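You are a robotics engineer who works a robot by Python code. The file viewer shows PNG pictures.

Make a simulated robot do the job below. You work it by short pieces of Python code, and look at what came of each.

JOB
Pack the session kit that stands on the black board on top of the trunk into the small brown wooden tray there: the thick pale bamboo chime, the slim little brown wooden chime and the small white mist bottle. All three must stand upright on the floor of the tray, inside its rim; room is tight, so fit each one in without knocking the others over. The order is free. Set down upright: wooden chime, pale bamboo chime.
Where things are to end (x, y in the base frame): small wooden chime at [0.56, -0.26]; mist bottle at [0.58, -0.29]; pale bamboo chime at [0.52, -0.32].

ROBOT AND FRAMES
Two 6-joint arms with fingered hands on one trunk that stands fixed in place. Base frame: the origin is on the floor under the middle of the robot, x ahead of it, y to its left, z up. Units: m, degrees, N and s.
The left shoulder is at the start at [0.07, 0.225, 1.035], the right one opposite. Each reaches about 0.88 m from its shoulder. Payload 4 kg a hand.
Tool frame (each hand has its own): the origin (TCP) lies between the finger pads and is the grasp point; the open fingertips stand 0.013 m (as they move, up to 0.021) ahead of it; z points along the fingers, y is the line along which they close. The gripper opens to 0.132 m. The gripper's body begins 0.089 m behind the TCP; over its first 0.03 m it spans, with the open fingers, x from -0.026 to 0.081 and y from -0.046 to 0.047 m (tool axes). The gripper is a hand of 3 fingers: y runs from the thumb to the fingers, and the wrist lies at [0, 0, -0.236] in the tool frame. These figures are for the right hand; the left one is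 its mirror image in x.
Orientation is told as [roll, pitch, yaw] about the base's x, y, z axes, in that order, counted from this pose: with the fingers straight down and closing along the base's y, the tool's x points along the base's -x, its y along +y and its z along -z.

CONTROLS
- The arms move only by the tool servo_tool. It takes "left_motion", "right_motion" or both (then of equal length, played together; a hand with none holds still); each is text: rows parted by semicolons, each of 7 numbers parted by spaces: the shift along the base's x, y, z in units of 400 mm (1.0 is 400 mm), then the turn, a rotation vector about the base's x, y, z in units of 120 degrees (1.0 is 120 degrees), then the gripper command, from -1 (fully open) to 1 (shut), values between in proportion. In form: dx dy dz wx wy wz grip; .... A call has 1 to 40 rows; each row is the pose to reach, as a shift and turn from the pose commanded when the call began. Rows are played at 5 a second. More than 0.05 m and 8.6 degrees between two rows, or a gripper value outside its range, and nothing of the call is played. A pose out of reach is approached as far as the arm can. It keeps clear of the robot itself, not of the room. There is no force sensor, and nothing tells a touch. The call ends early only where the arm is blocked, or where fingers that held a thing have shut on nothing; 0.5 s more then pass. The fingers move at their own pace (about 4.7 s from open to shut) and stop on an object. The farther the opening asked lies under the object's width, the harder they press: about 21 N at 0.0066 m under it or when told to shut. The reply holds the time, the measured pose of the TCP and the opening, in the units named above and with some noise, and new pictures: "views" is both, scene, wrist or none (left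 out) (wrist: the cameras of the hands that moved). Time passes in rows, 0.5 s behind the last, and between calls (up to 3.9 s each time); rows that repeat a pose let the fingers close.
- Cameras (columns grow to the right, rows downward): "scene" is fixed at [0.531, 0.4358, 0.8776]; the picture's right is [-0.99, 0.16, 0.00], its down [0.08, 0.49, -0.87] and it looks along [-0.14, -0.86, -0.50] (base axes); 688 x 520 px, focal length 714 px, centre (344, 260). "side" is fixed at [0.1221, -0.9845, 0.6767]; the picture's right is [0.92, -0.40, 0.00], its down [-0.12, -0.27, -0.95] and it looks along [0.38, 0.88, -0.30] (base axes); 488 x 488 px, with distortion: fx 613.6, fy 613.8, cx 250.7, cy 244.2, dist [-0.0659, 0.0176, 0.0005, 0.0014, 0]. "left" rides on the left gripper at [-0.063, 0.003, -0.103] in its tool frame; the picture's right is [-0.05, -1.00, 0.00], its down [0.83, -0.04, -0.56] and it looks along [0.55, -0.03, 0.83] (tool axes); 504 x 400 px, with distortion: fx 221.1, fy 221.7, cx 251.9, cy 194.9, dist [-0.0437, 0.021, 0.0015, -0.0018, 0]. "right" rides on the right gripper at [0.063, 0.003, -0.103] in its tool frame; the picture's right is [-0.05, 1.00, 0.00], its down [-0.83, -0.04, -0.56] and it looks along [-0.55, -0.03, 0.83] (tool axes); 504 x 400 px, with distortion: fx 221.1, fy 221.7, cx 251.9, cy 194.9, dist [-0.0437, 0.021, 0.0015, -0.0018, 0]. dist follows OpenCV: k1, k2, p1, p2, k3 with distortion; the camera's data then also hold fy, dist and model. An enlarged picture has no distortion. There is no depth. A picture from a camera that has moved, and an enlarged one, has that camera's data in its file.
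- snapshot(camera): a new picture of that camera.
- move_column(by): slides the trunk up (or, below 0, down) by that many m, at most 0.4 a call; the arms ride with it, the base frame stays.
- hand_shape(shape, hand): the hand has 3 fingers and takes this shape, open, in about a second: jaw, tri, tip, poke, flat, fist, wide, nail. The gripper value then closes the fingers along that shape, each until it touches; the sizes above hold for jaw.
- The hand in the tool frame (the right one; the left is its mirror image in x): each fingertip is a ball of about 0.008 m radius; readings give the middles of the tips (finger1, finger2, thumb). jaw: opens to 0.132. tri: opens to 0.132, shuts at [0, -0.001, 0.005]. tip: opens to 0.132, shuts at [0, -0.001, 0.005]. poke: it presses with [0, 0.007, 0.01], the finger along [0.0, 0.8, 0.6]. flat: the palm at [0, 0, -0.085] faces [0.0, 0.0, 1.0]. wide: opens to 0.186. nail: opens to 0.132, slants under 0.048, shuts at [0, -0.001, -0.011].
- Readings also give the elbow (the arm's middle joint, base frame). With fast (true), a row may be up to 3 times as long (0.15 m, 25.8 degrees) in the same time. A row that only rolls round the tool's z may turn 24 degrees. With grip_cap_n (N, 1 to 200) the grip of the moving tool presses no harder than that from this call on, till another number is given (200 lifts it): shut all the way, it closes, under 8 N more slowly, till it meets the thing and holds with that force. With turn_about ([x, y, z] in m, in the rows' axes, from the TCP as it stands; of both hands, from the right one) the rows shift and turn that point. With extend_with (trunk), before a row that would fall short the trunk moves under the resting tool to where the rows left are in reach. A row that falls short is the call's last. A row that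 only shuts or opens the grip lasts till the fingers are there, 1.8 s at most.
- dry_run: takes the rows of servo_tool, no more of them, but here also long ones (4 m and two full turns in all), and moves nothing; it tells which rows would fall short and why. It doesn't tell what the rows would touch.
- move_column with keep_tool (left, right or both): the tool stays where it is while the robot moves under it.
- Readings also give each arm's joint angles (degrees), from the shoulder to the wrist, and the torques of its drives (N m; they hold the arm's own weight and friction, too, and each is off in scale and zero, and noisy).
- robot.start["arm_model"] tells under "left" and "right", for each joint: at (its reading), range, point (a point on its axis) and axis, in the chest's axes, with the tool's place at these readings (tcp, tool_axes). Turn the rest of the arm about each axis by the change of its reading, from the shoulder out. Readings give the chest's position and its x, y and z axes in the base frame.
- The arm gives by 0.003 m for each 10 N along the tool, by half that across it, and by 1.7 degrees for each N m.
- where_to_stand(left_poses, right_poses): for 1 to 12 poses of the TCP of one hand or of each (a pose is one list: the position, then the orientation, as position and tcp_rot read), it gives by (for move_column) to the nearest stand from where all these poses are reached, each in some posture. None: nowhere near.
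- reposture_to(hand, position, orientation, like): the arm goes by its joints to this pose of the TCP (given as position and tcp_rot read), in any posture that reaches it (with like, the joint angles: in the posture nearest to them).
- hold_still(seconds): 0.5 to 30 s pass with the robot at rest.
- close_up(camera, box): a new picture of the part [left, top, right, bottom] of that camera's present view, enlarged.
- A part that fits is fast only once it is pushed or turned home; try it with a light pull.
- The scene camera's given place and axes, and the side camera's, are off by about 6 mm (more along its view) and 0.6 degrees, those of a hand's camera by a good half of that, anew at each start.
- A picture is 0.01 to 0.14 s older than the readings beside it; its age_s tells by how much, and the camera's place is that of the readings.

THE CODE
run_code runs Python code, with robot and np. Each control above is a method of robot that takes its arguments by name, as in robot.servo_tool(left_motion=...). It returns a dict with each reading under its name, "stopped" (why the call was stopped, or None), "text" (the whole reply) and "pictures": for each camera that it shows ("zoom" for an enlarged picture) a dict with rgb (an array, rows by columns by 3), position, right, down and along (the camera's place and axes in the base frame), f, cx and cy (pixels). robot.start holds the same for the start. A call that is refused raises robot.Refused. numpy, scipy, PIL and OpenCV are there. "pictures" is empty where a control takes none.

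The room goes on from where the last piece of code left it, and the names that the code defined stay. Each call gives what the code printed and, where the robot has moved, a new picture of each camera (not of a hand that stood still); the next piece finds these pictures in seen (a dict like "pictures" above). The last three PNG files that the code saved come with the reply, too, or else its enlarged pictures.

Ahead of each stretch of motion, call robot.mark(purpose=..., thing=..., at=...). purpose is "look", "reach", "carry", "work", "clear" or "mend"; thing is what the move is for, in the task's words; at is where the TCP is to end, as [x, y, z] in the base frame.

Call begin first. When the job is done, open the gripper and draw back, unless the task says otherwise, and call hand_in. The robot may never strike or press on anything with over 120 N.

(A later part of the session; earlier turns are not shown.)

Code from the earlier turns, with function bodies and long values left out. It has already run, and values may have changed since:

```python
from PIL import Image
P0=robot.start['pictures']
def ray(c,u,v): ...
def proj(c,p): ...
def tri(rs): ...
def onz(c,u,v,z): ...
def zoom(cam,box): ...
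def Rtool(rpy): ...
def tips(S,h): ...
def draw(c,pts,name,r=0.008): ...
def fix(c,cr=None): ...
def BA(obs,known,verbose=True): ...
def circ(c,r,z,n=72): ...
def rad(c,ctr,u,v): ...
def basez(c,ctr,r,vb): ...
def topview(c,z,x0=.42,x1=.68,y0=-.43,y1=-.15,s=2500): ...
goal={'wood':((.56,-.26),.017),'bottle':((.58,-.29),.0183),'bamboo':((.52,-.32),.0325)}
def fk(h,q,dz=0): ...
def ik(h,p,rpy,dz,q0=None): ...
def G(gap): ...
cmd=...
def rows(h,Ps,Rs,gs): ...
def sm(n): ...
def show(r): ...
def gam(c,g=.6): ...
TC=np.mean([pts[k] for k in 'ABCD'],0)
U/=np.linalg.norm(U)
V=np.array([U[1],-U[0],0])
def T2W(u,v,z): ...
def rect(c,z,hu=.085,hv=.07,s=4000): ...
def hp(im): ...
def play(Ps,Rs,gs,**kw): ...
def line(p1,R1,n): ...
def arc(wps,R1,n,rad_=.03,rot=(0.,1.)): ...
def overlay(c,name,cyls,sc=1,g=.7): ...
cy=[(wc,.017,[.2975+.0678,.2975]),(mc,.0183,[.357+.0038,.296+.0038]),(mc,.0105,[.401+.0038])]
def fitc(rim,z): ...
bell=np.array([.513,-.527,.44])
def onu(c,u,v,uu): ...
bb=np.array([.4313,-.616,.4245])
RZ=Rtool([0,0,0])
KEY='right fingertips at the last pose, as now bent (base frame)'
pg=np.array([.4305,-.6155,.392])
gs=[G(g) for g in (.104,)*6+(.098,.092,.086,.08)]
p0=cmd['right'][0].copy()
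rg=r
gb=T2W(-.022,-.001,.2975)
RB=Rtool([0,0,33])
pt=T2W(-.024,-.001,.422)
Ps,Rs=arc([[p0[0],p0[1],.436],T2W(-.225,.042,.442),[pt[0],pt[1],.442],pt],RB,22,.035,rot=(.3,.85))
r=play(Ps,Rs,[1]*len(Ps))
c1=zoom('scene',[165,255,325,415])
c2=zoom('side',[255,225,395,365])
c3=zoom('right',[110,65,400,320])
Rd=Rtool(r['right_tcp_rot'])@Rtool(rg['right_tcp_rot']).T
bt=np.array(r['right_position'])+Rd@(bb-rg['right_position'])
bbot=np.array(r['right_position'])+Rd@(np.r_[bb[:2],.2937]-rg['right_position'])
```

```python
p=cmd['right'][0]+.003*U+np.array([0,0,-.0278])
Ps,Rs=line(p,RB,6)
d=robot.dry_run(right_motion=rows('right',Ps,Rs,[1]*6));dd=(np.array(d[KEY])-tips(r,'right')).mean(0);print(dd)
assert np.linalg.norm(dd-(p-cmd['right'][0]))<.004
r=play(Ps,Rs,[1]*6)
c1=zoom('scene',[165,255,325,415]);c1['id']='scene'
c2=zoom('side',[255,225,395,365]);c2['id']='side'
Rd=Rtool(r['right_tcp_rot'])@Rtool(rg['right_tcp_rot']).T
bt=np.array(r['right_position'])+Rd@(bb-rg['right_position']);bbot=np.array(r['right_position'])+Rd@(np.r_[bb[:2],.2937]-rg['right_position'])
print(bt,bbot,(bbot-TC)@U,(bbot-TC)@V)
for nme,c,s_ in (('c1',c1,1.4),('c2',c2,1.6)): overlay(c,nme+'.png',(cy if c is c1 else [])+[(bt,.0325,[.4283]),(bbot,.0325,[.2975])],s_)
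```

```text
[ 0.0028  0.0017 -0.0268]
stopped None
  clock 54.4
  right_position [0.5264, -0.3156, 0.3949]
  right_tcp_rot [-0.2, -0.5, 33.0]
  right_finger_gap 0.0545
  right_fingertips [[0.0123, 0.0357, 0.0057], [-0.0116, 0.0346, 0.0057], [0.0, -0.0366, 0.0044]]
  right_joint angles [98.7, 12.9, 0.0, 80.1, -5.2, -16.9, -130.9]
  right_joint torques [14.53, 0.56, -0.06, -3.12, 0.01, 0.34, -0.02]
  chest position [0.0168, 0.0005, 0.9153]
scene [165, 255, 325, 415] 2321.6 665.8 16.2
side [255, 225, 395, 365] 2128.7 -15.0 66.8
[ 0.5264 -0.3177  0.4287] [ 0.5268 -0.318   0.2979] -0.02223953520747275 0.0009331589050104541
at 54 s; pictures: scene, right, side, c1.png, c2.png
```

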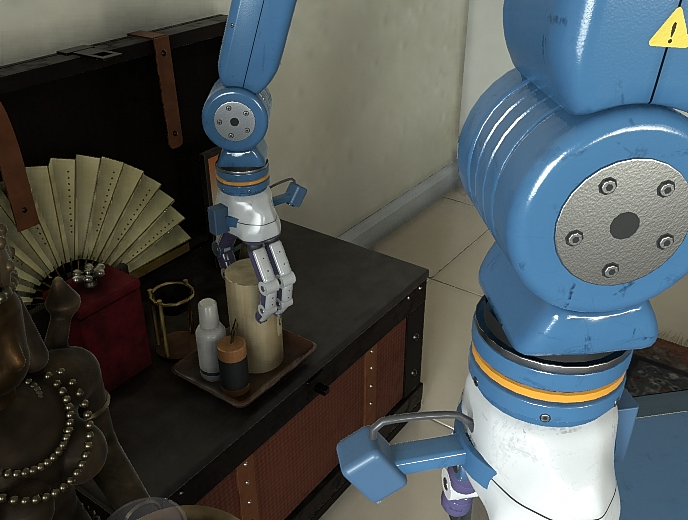

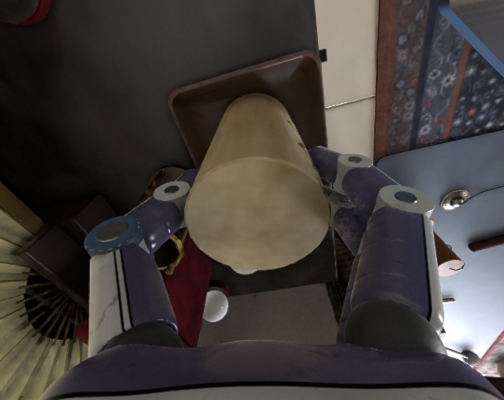

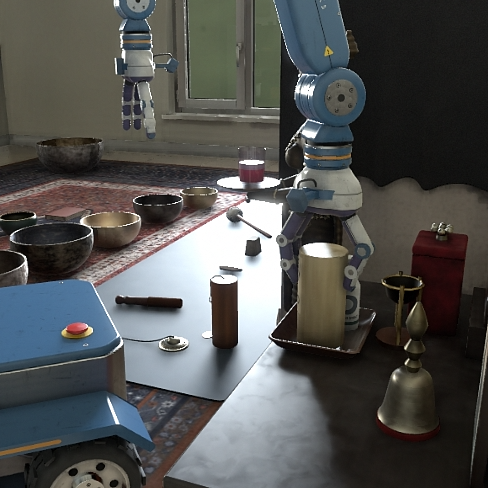

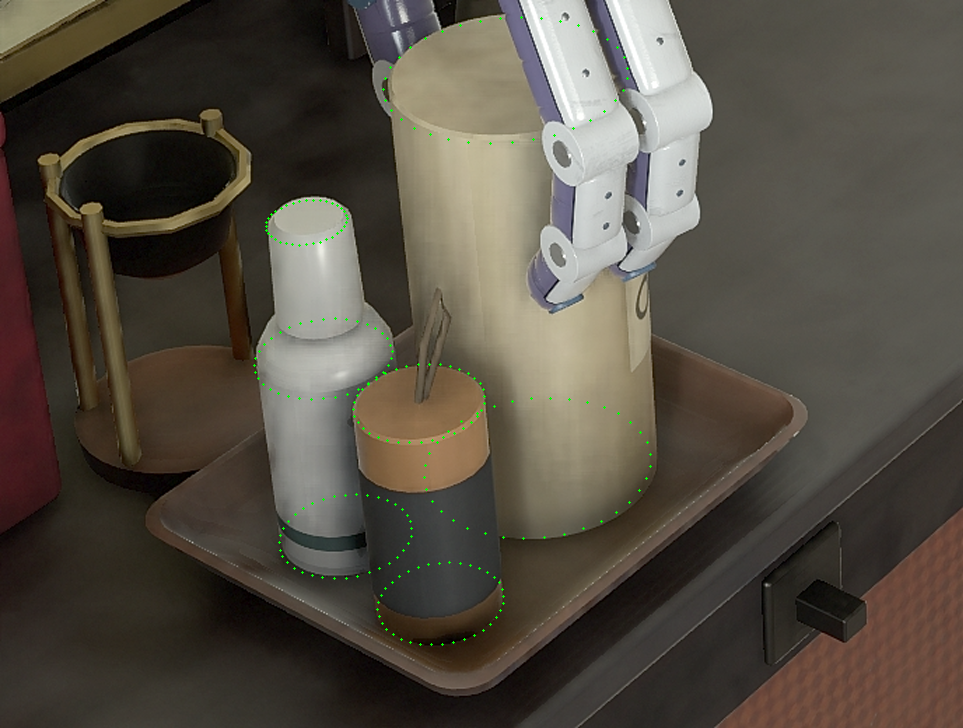

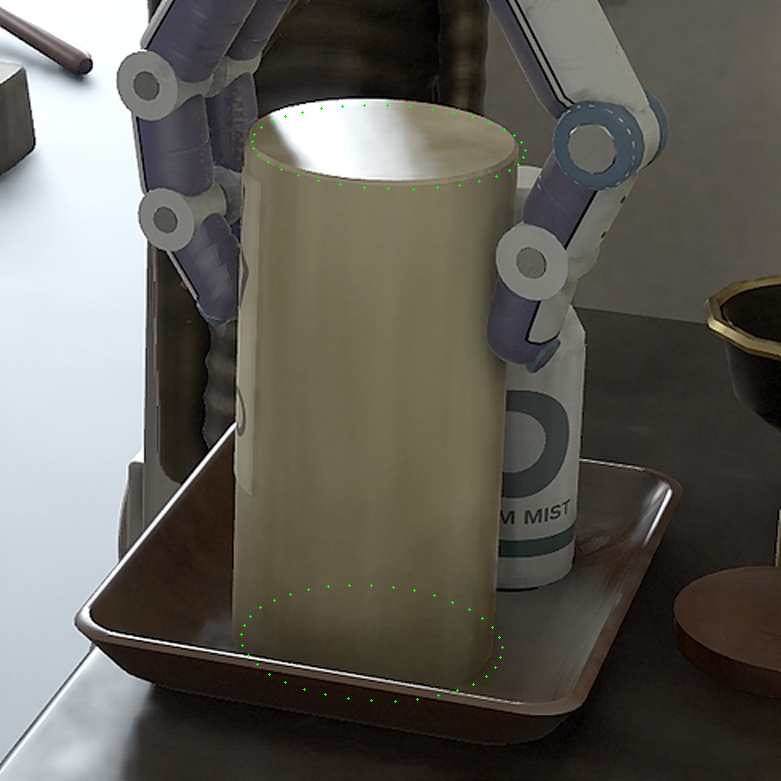

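```python
p0=cmd['right'][0].copy();pe=np.array([p0[0]-.015,p0[1]+.01,.54])
robot.mark(purpose='clear',thing='pale bamboo chime',at=[float(a) for a in pe])
r=play([p0],[RB],[G(.088)])
assert r['right_finger_gap']>.08
Ps,Rs=arc([[p0[0],p0[1],.48],pe],RB,10,.025)
d=robot.dry_run(right_motion=rows('right',Ps,Rs,[G(.088)]*10));dd=(np.array(d[KEY])-tips(r,'right')).mean(0);print(d['text'],dd)
assert 'every row' in d['text'] and np.linalg.norm(dd-(pe-p0))<.005
r=play(Ps,Rs,[G(.088)]*10)
c1=zoom('scene',[165,250,325,415]);c1['id']='scene'
c2=zoom('side',[255,225,395,365]);c2['id']='side'
c3=zoom('right',[170,50,340,210]);c3['id']='right'
for nme,c,s_ in (('c1',c1,1),('c2',c2,1),('c3',c3,2)): overlay(c,nme+'.png',[],s_)
```

```text
stopped None
  clock 55.7
  right_position [0.526, -0.3158, 0.3935]
  right_tcp_rot [-0.2, -0.4, 33.0]
  right_finger_gap 0.0883
  right_fingertips [[0.0125, 0.052, 0.006], [-0.0121, 0.0523, 0.0071], [-0.0006, -0.0523, 0.004]]
  right_joint angles [98.6, 12.9, 0.0, 80.0, -5.1, -16.8, -131.0]
  right_joint torques [15.76, -0.47, -0.11, -2.48, -0.02, 0.05, 0.04]
  chest position [0.0169, 0.0004, 0.9152]
every row is in reach
right fingertips at the last pose, as now bent (base frame): [[0.473, -0.269, 0.533], [0.493, -0.256, 0.533], [0.54, -0.35, 0.536]] [-0.0147  0.0096  0.1463]
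stopped None
  clock 58.7
  right_position [0.5124, -0.3071, 0.5398]
  right_tcp_rot [-0.2, -0.5, 33.1]
  right_finger_gap 0.0884
  right_fingertips [[0.0125, 0.052, 0.006], [-0.0121, 0.0523, 0.0071], [-0.0006, -0.0523, 0.004]]
  right_joint angles [124.7, 16.5, 0.0, 101.7, -24.0, -22.0, -114.7]
  right_joint torques [13.67, -1.58, -0.03, -3.0, -0.04, 0.11, -0.01]
  chest position [0.0169, 0.0004, 0.9152]
scene [165, 250, 325, 415] 2251.3 656.0 31.5
side [255, 225, 395, 365] 2128.7 -15.0 66.8
right [170, 50, 340, 210] 536.2 243.3 358.8
at 59 s; pictures: scene, right, side, c1.png, c2.png, c3.png
```

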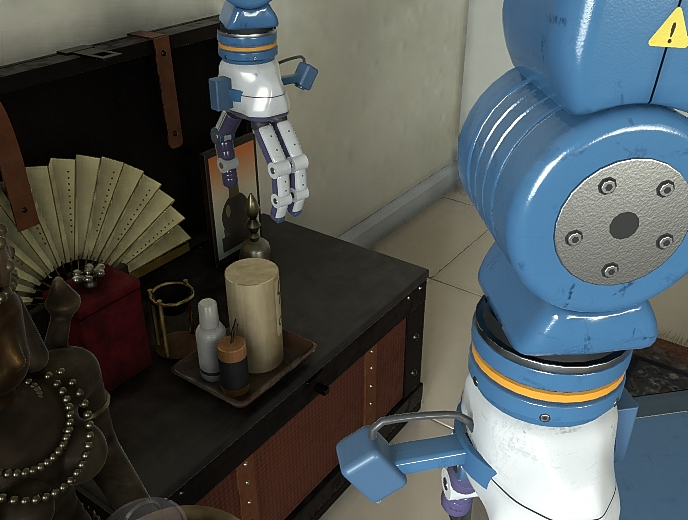

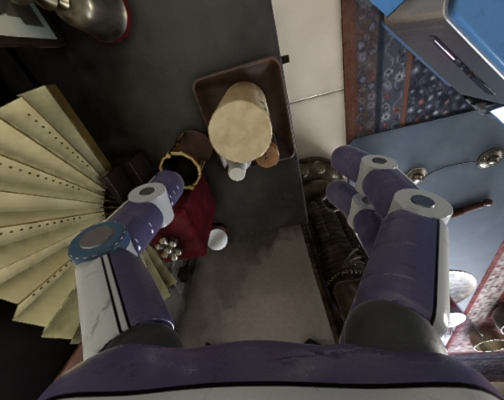

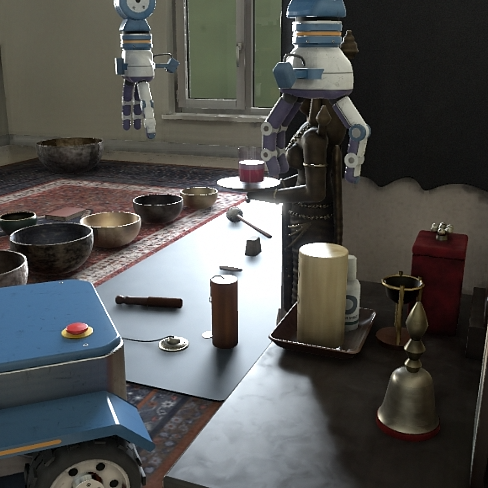

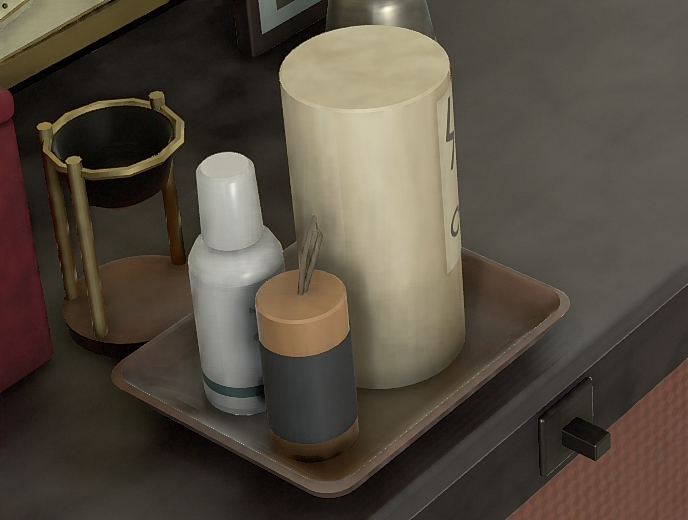

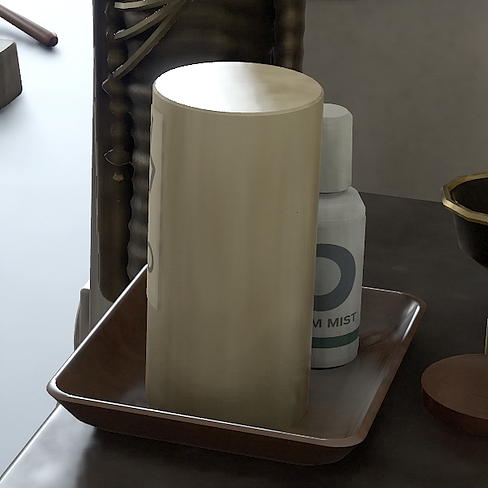

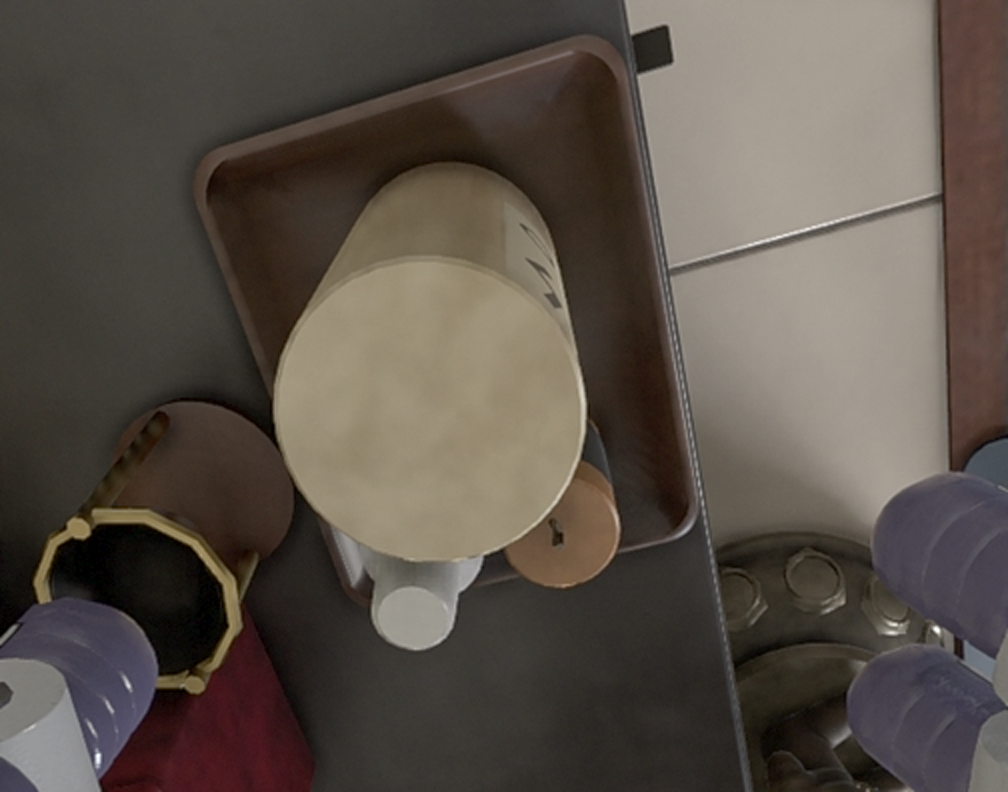

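```python
fin={'bamboo':[(c1,365,68),(c2,238,87),(c3,216,403)],'bottle':[(c1,224,166),(c3,206.5,309)],'wood':[(c1,301,294),(c3,281,266)]}
for k,o in fin.items():
    p,e=tri([ray(fix(c),u,v) for c,u,v in o]);print(k,p,np.array(e),'off goal',np.linalg.norm(p[:2]-goal[k][0]).round(4))
for k in ('scene','side'):
    a,b_=P0[k]['rgb'].mean(2),seen[k]['rgb'].mean(2)
    Image.fromarray((255*(np.stack([a,b_,b_],2)/255)**.6).astype(np.uint8)).save('d_'+k+'.png')
```

```text
bamboo [ 0.5497 -0.2872  0.4474] [0.025  0.0291 0.0441] off goal 0.0443
bottle [ 0.5814 -0.2931  0.4064] [0.0008 0.0008] off goal 0.0034
wood [ 0.5564 -0.2612  0.3665] [0.0006 0.0006] off goal 0.0038
at 59 s; pictures: d_scene.png, d_side.png
```

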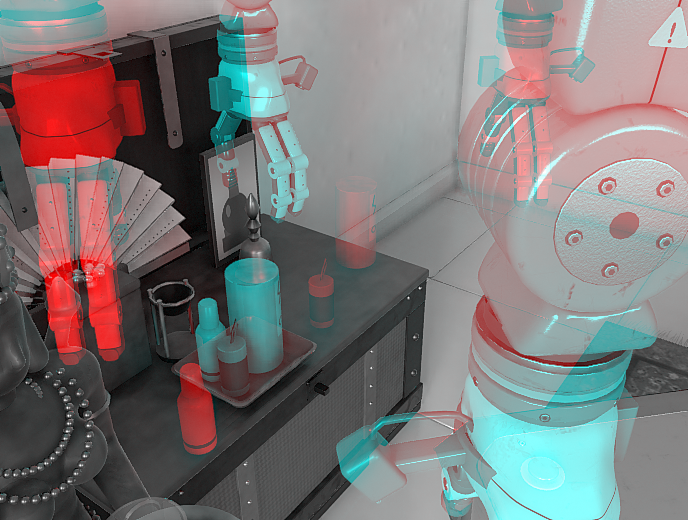

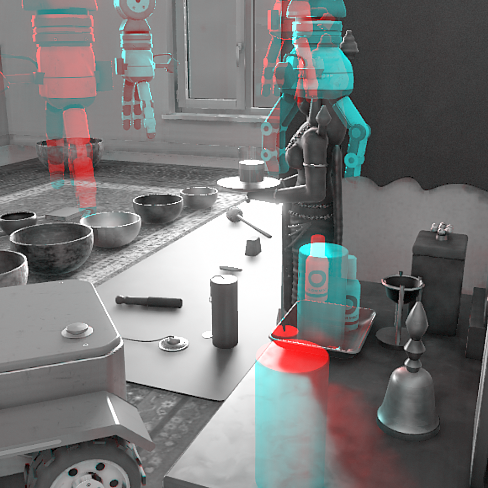

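```python
p,e=tri([ray(fix(c),u,v) for c,u,v in [(c1,365,68),(c2,238,87),(c3,216,203)]]);print(p,np.array(e),np.linalg.norm(p[:2]-goal['bamboo'][0]))
```

```text
[ 0.5244 -0.3177  0.4295] [0.0005 0.0006 0.0006] 0.004921154745467459
at 59 s; pictures: none, as the robot has not moved
```

Request:
hand_in()

```text
Handed in.
```

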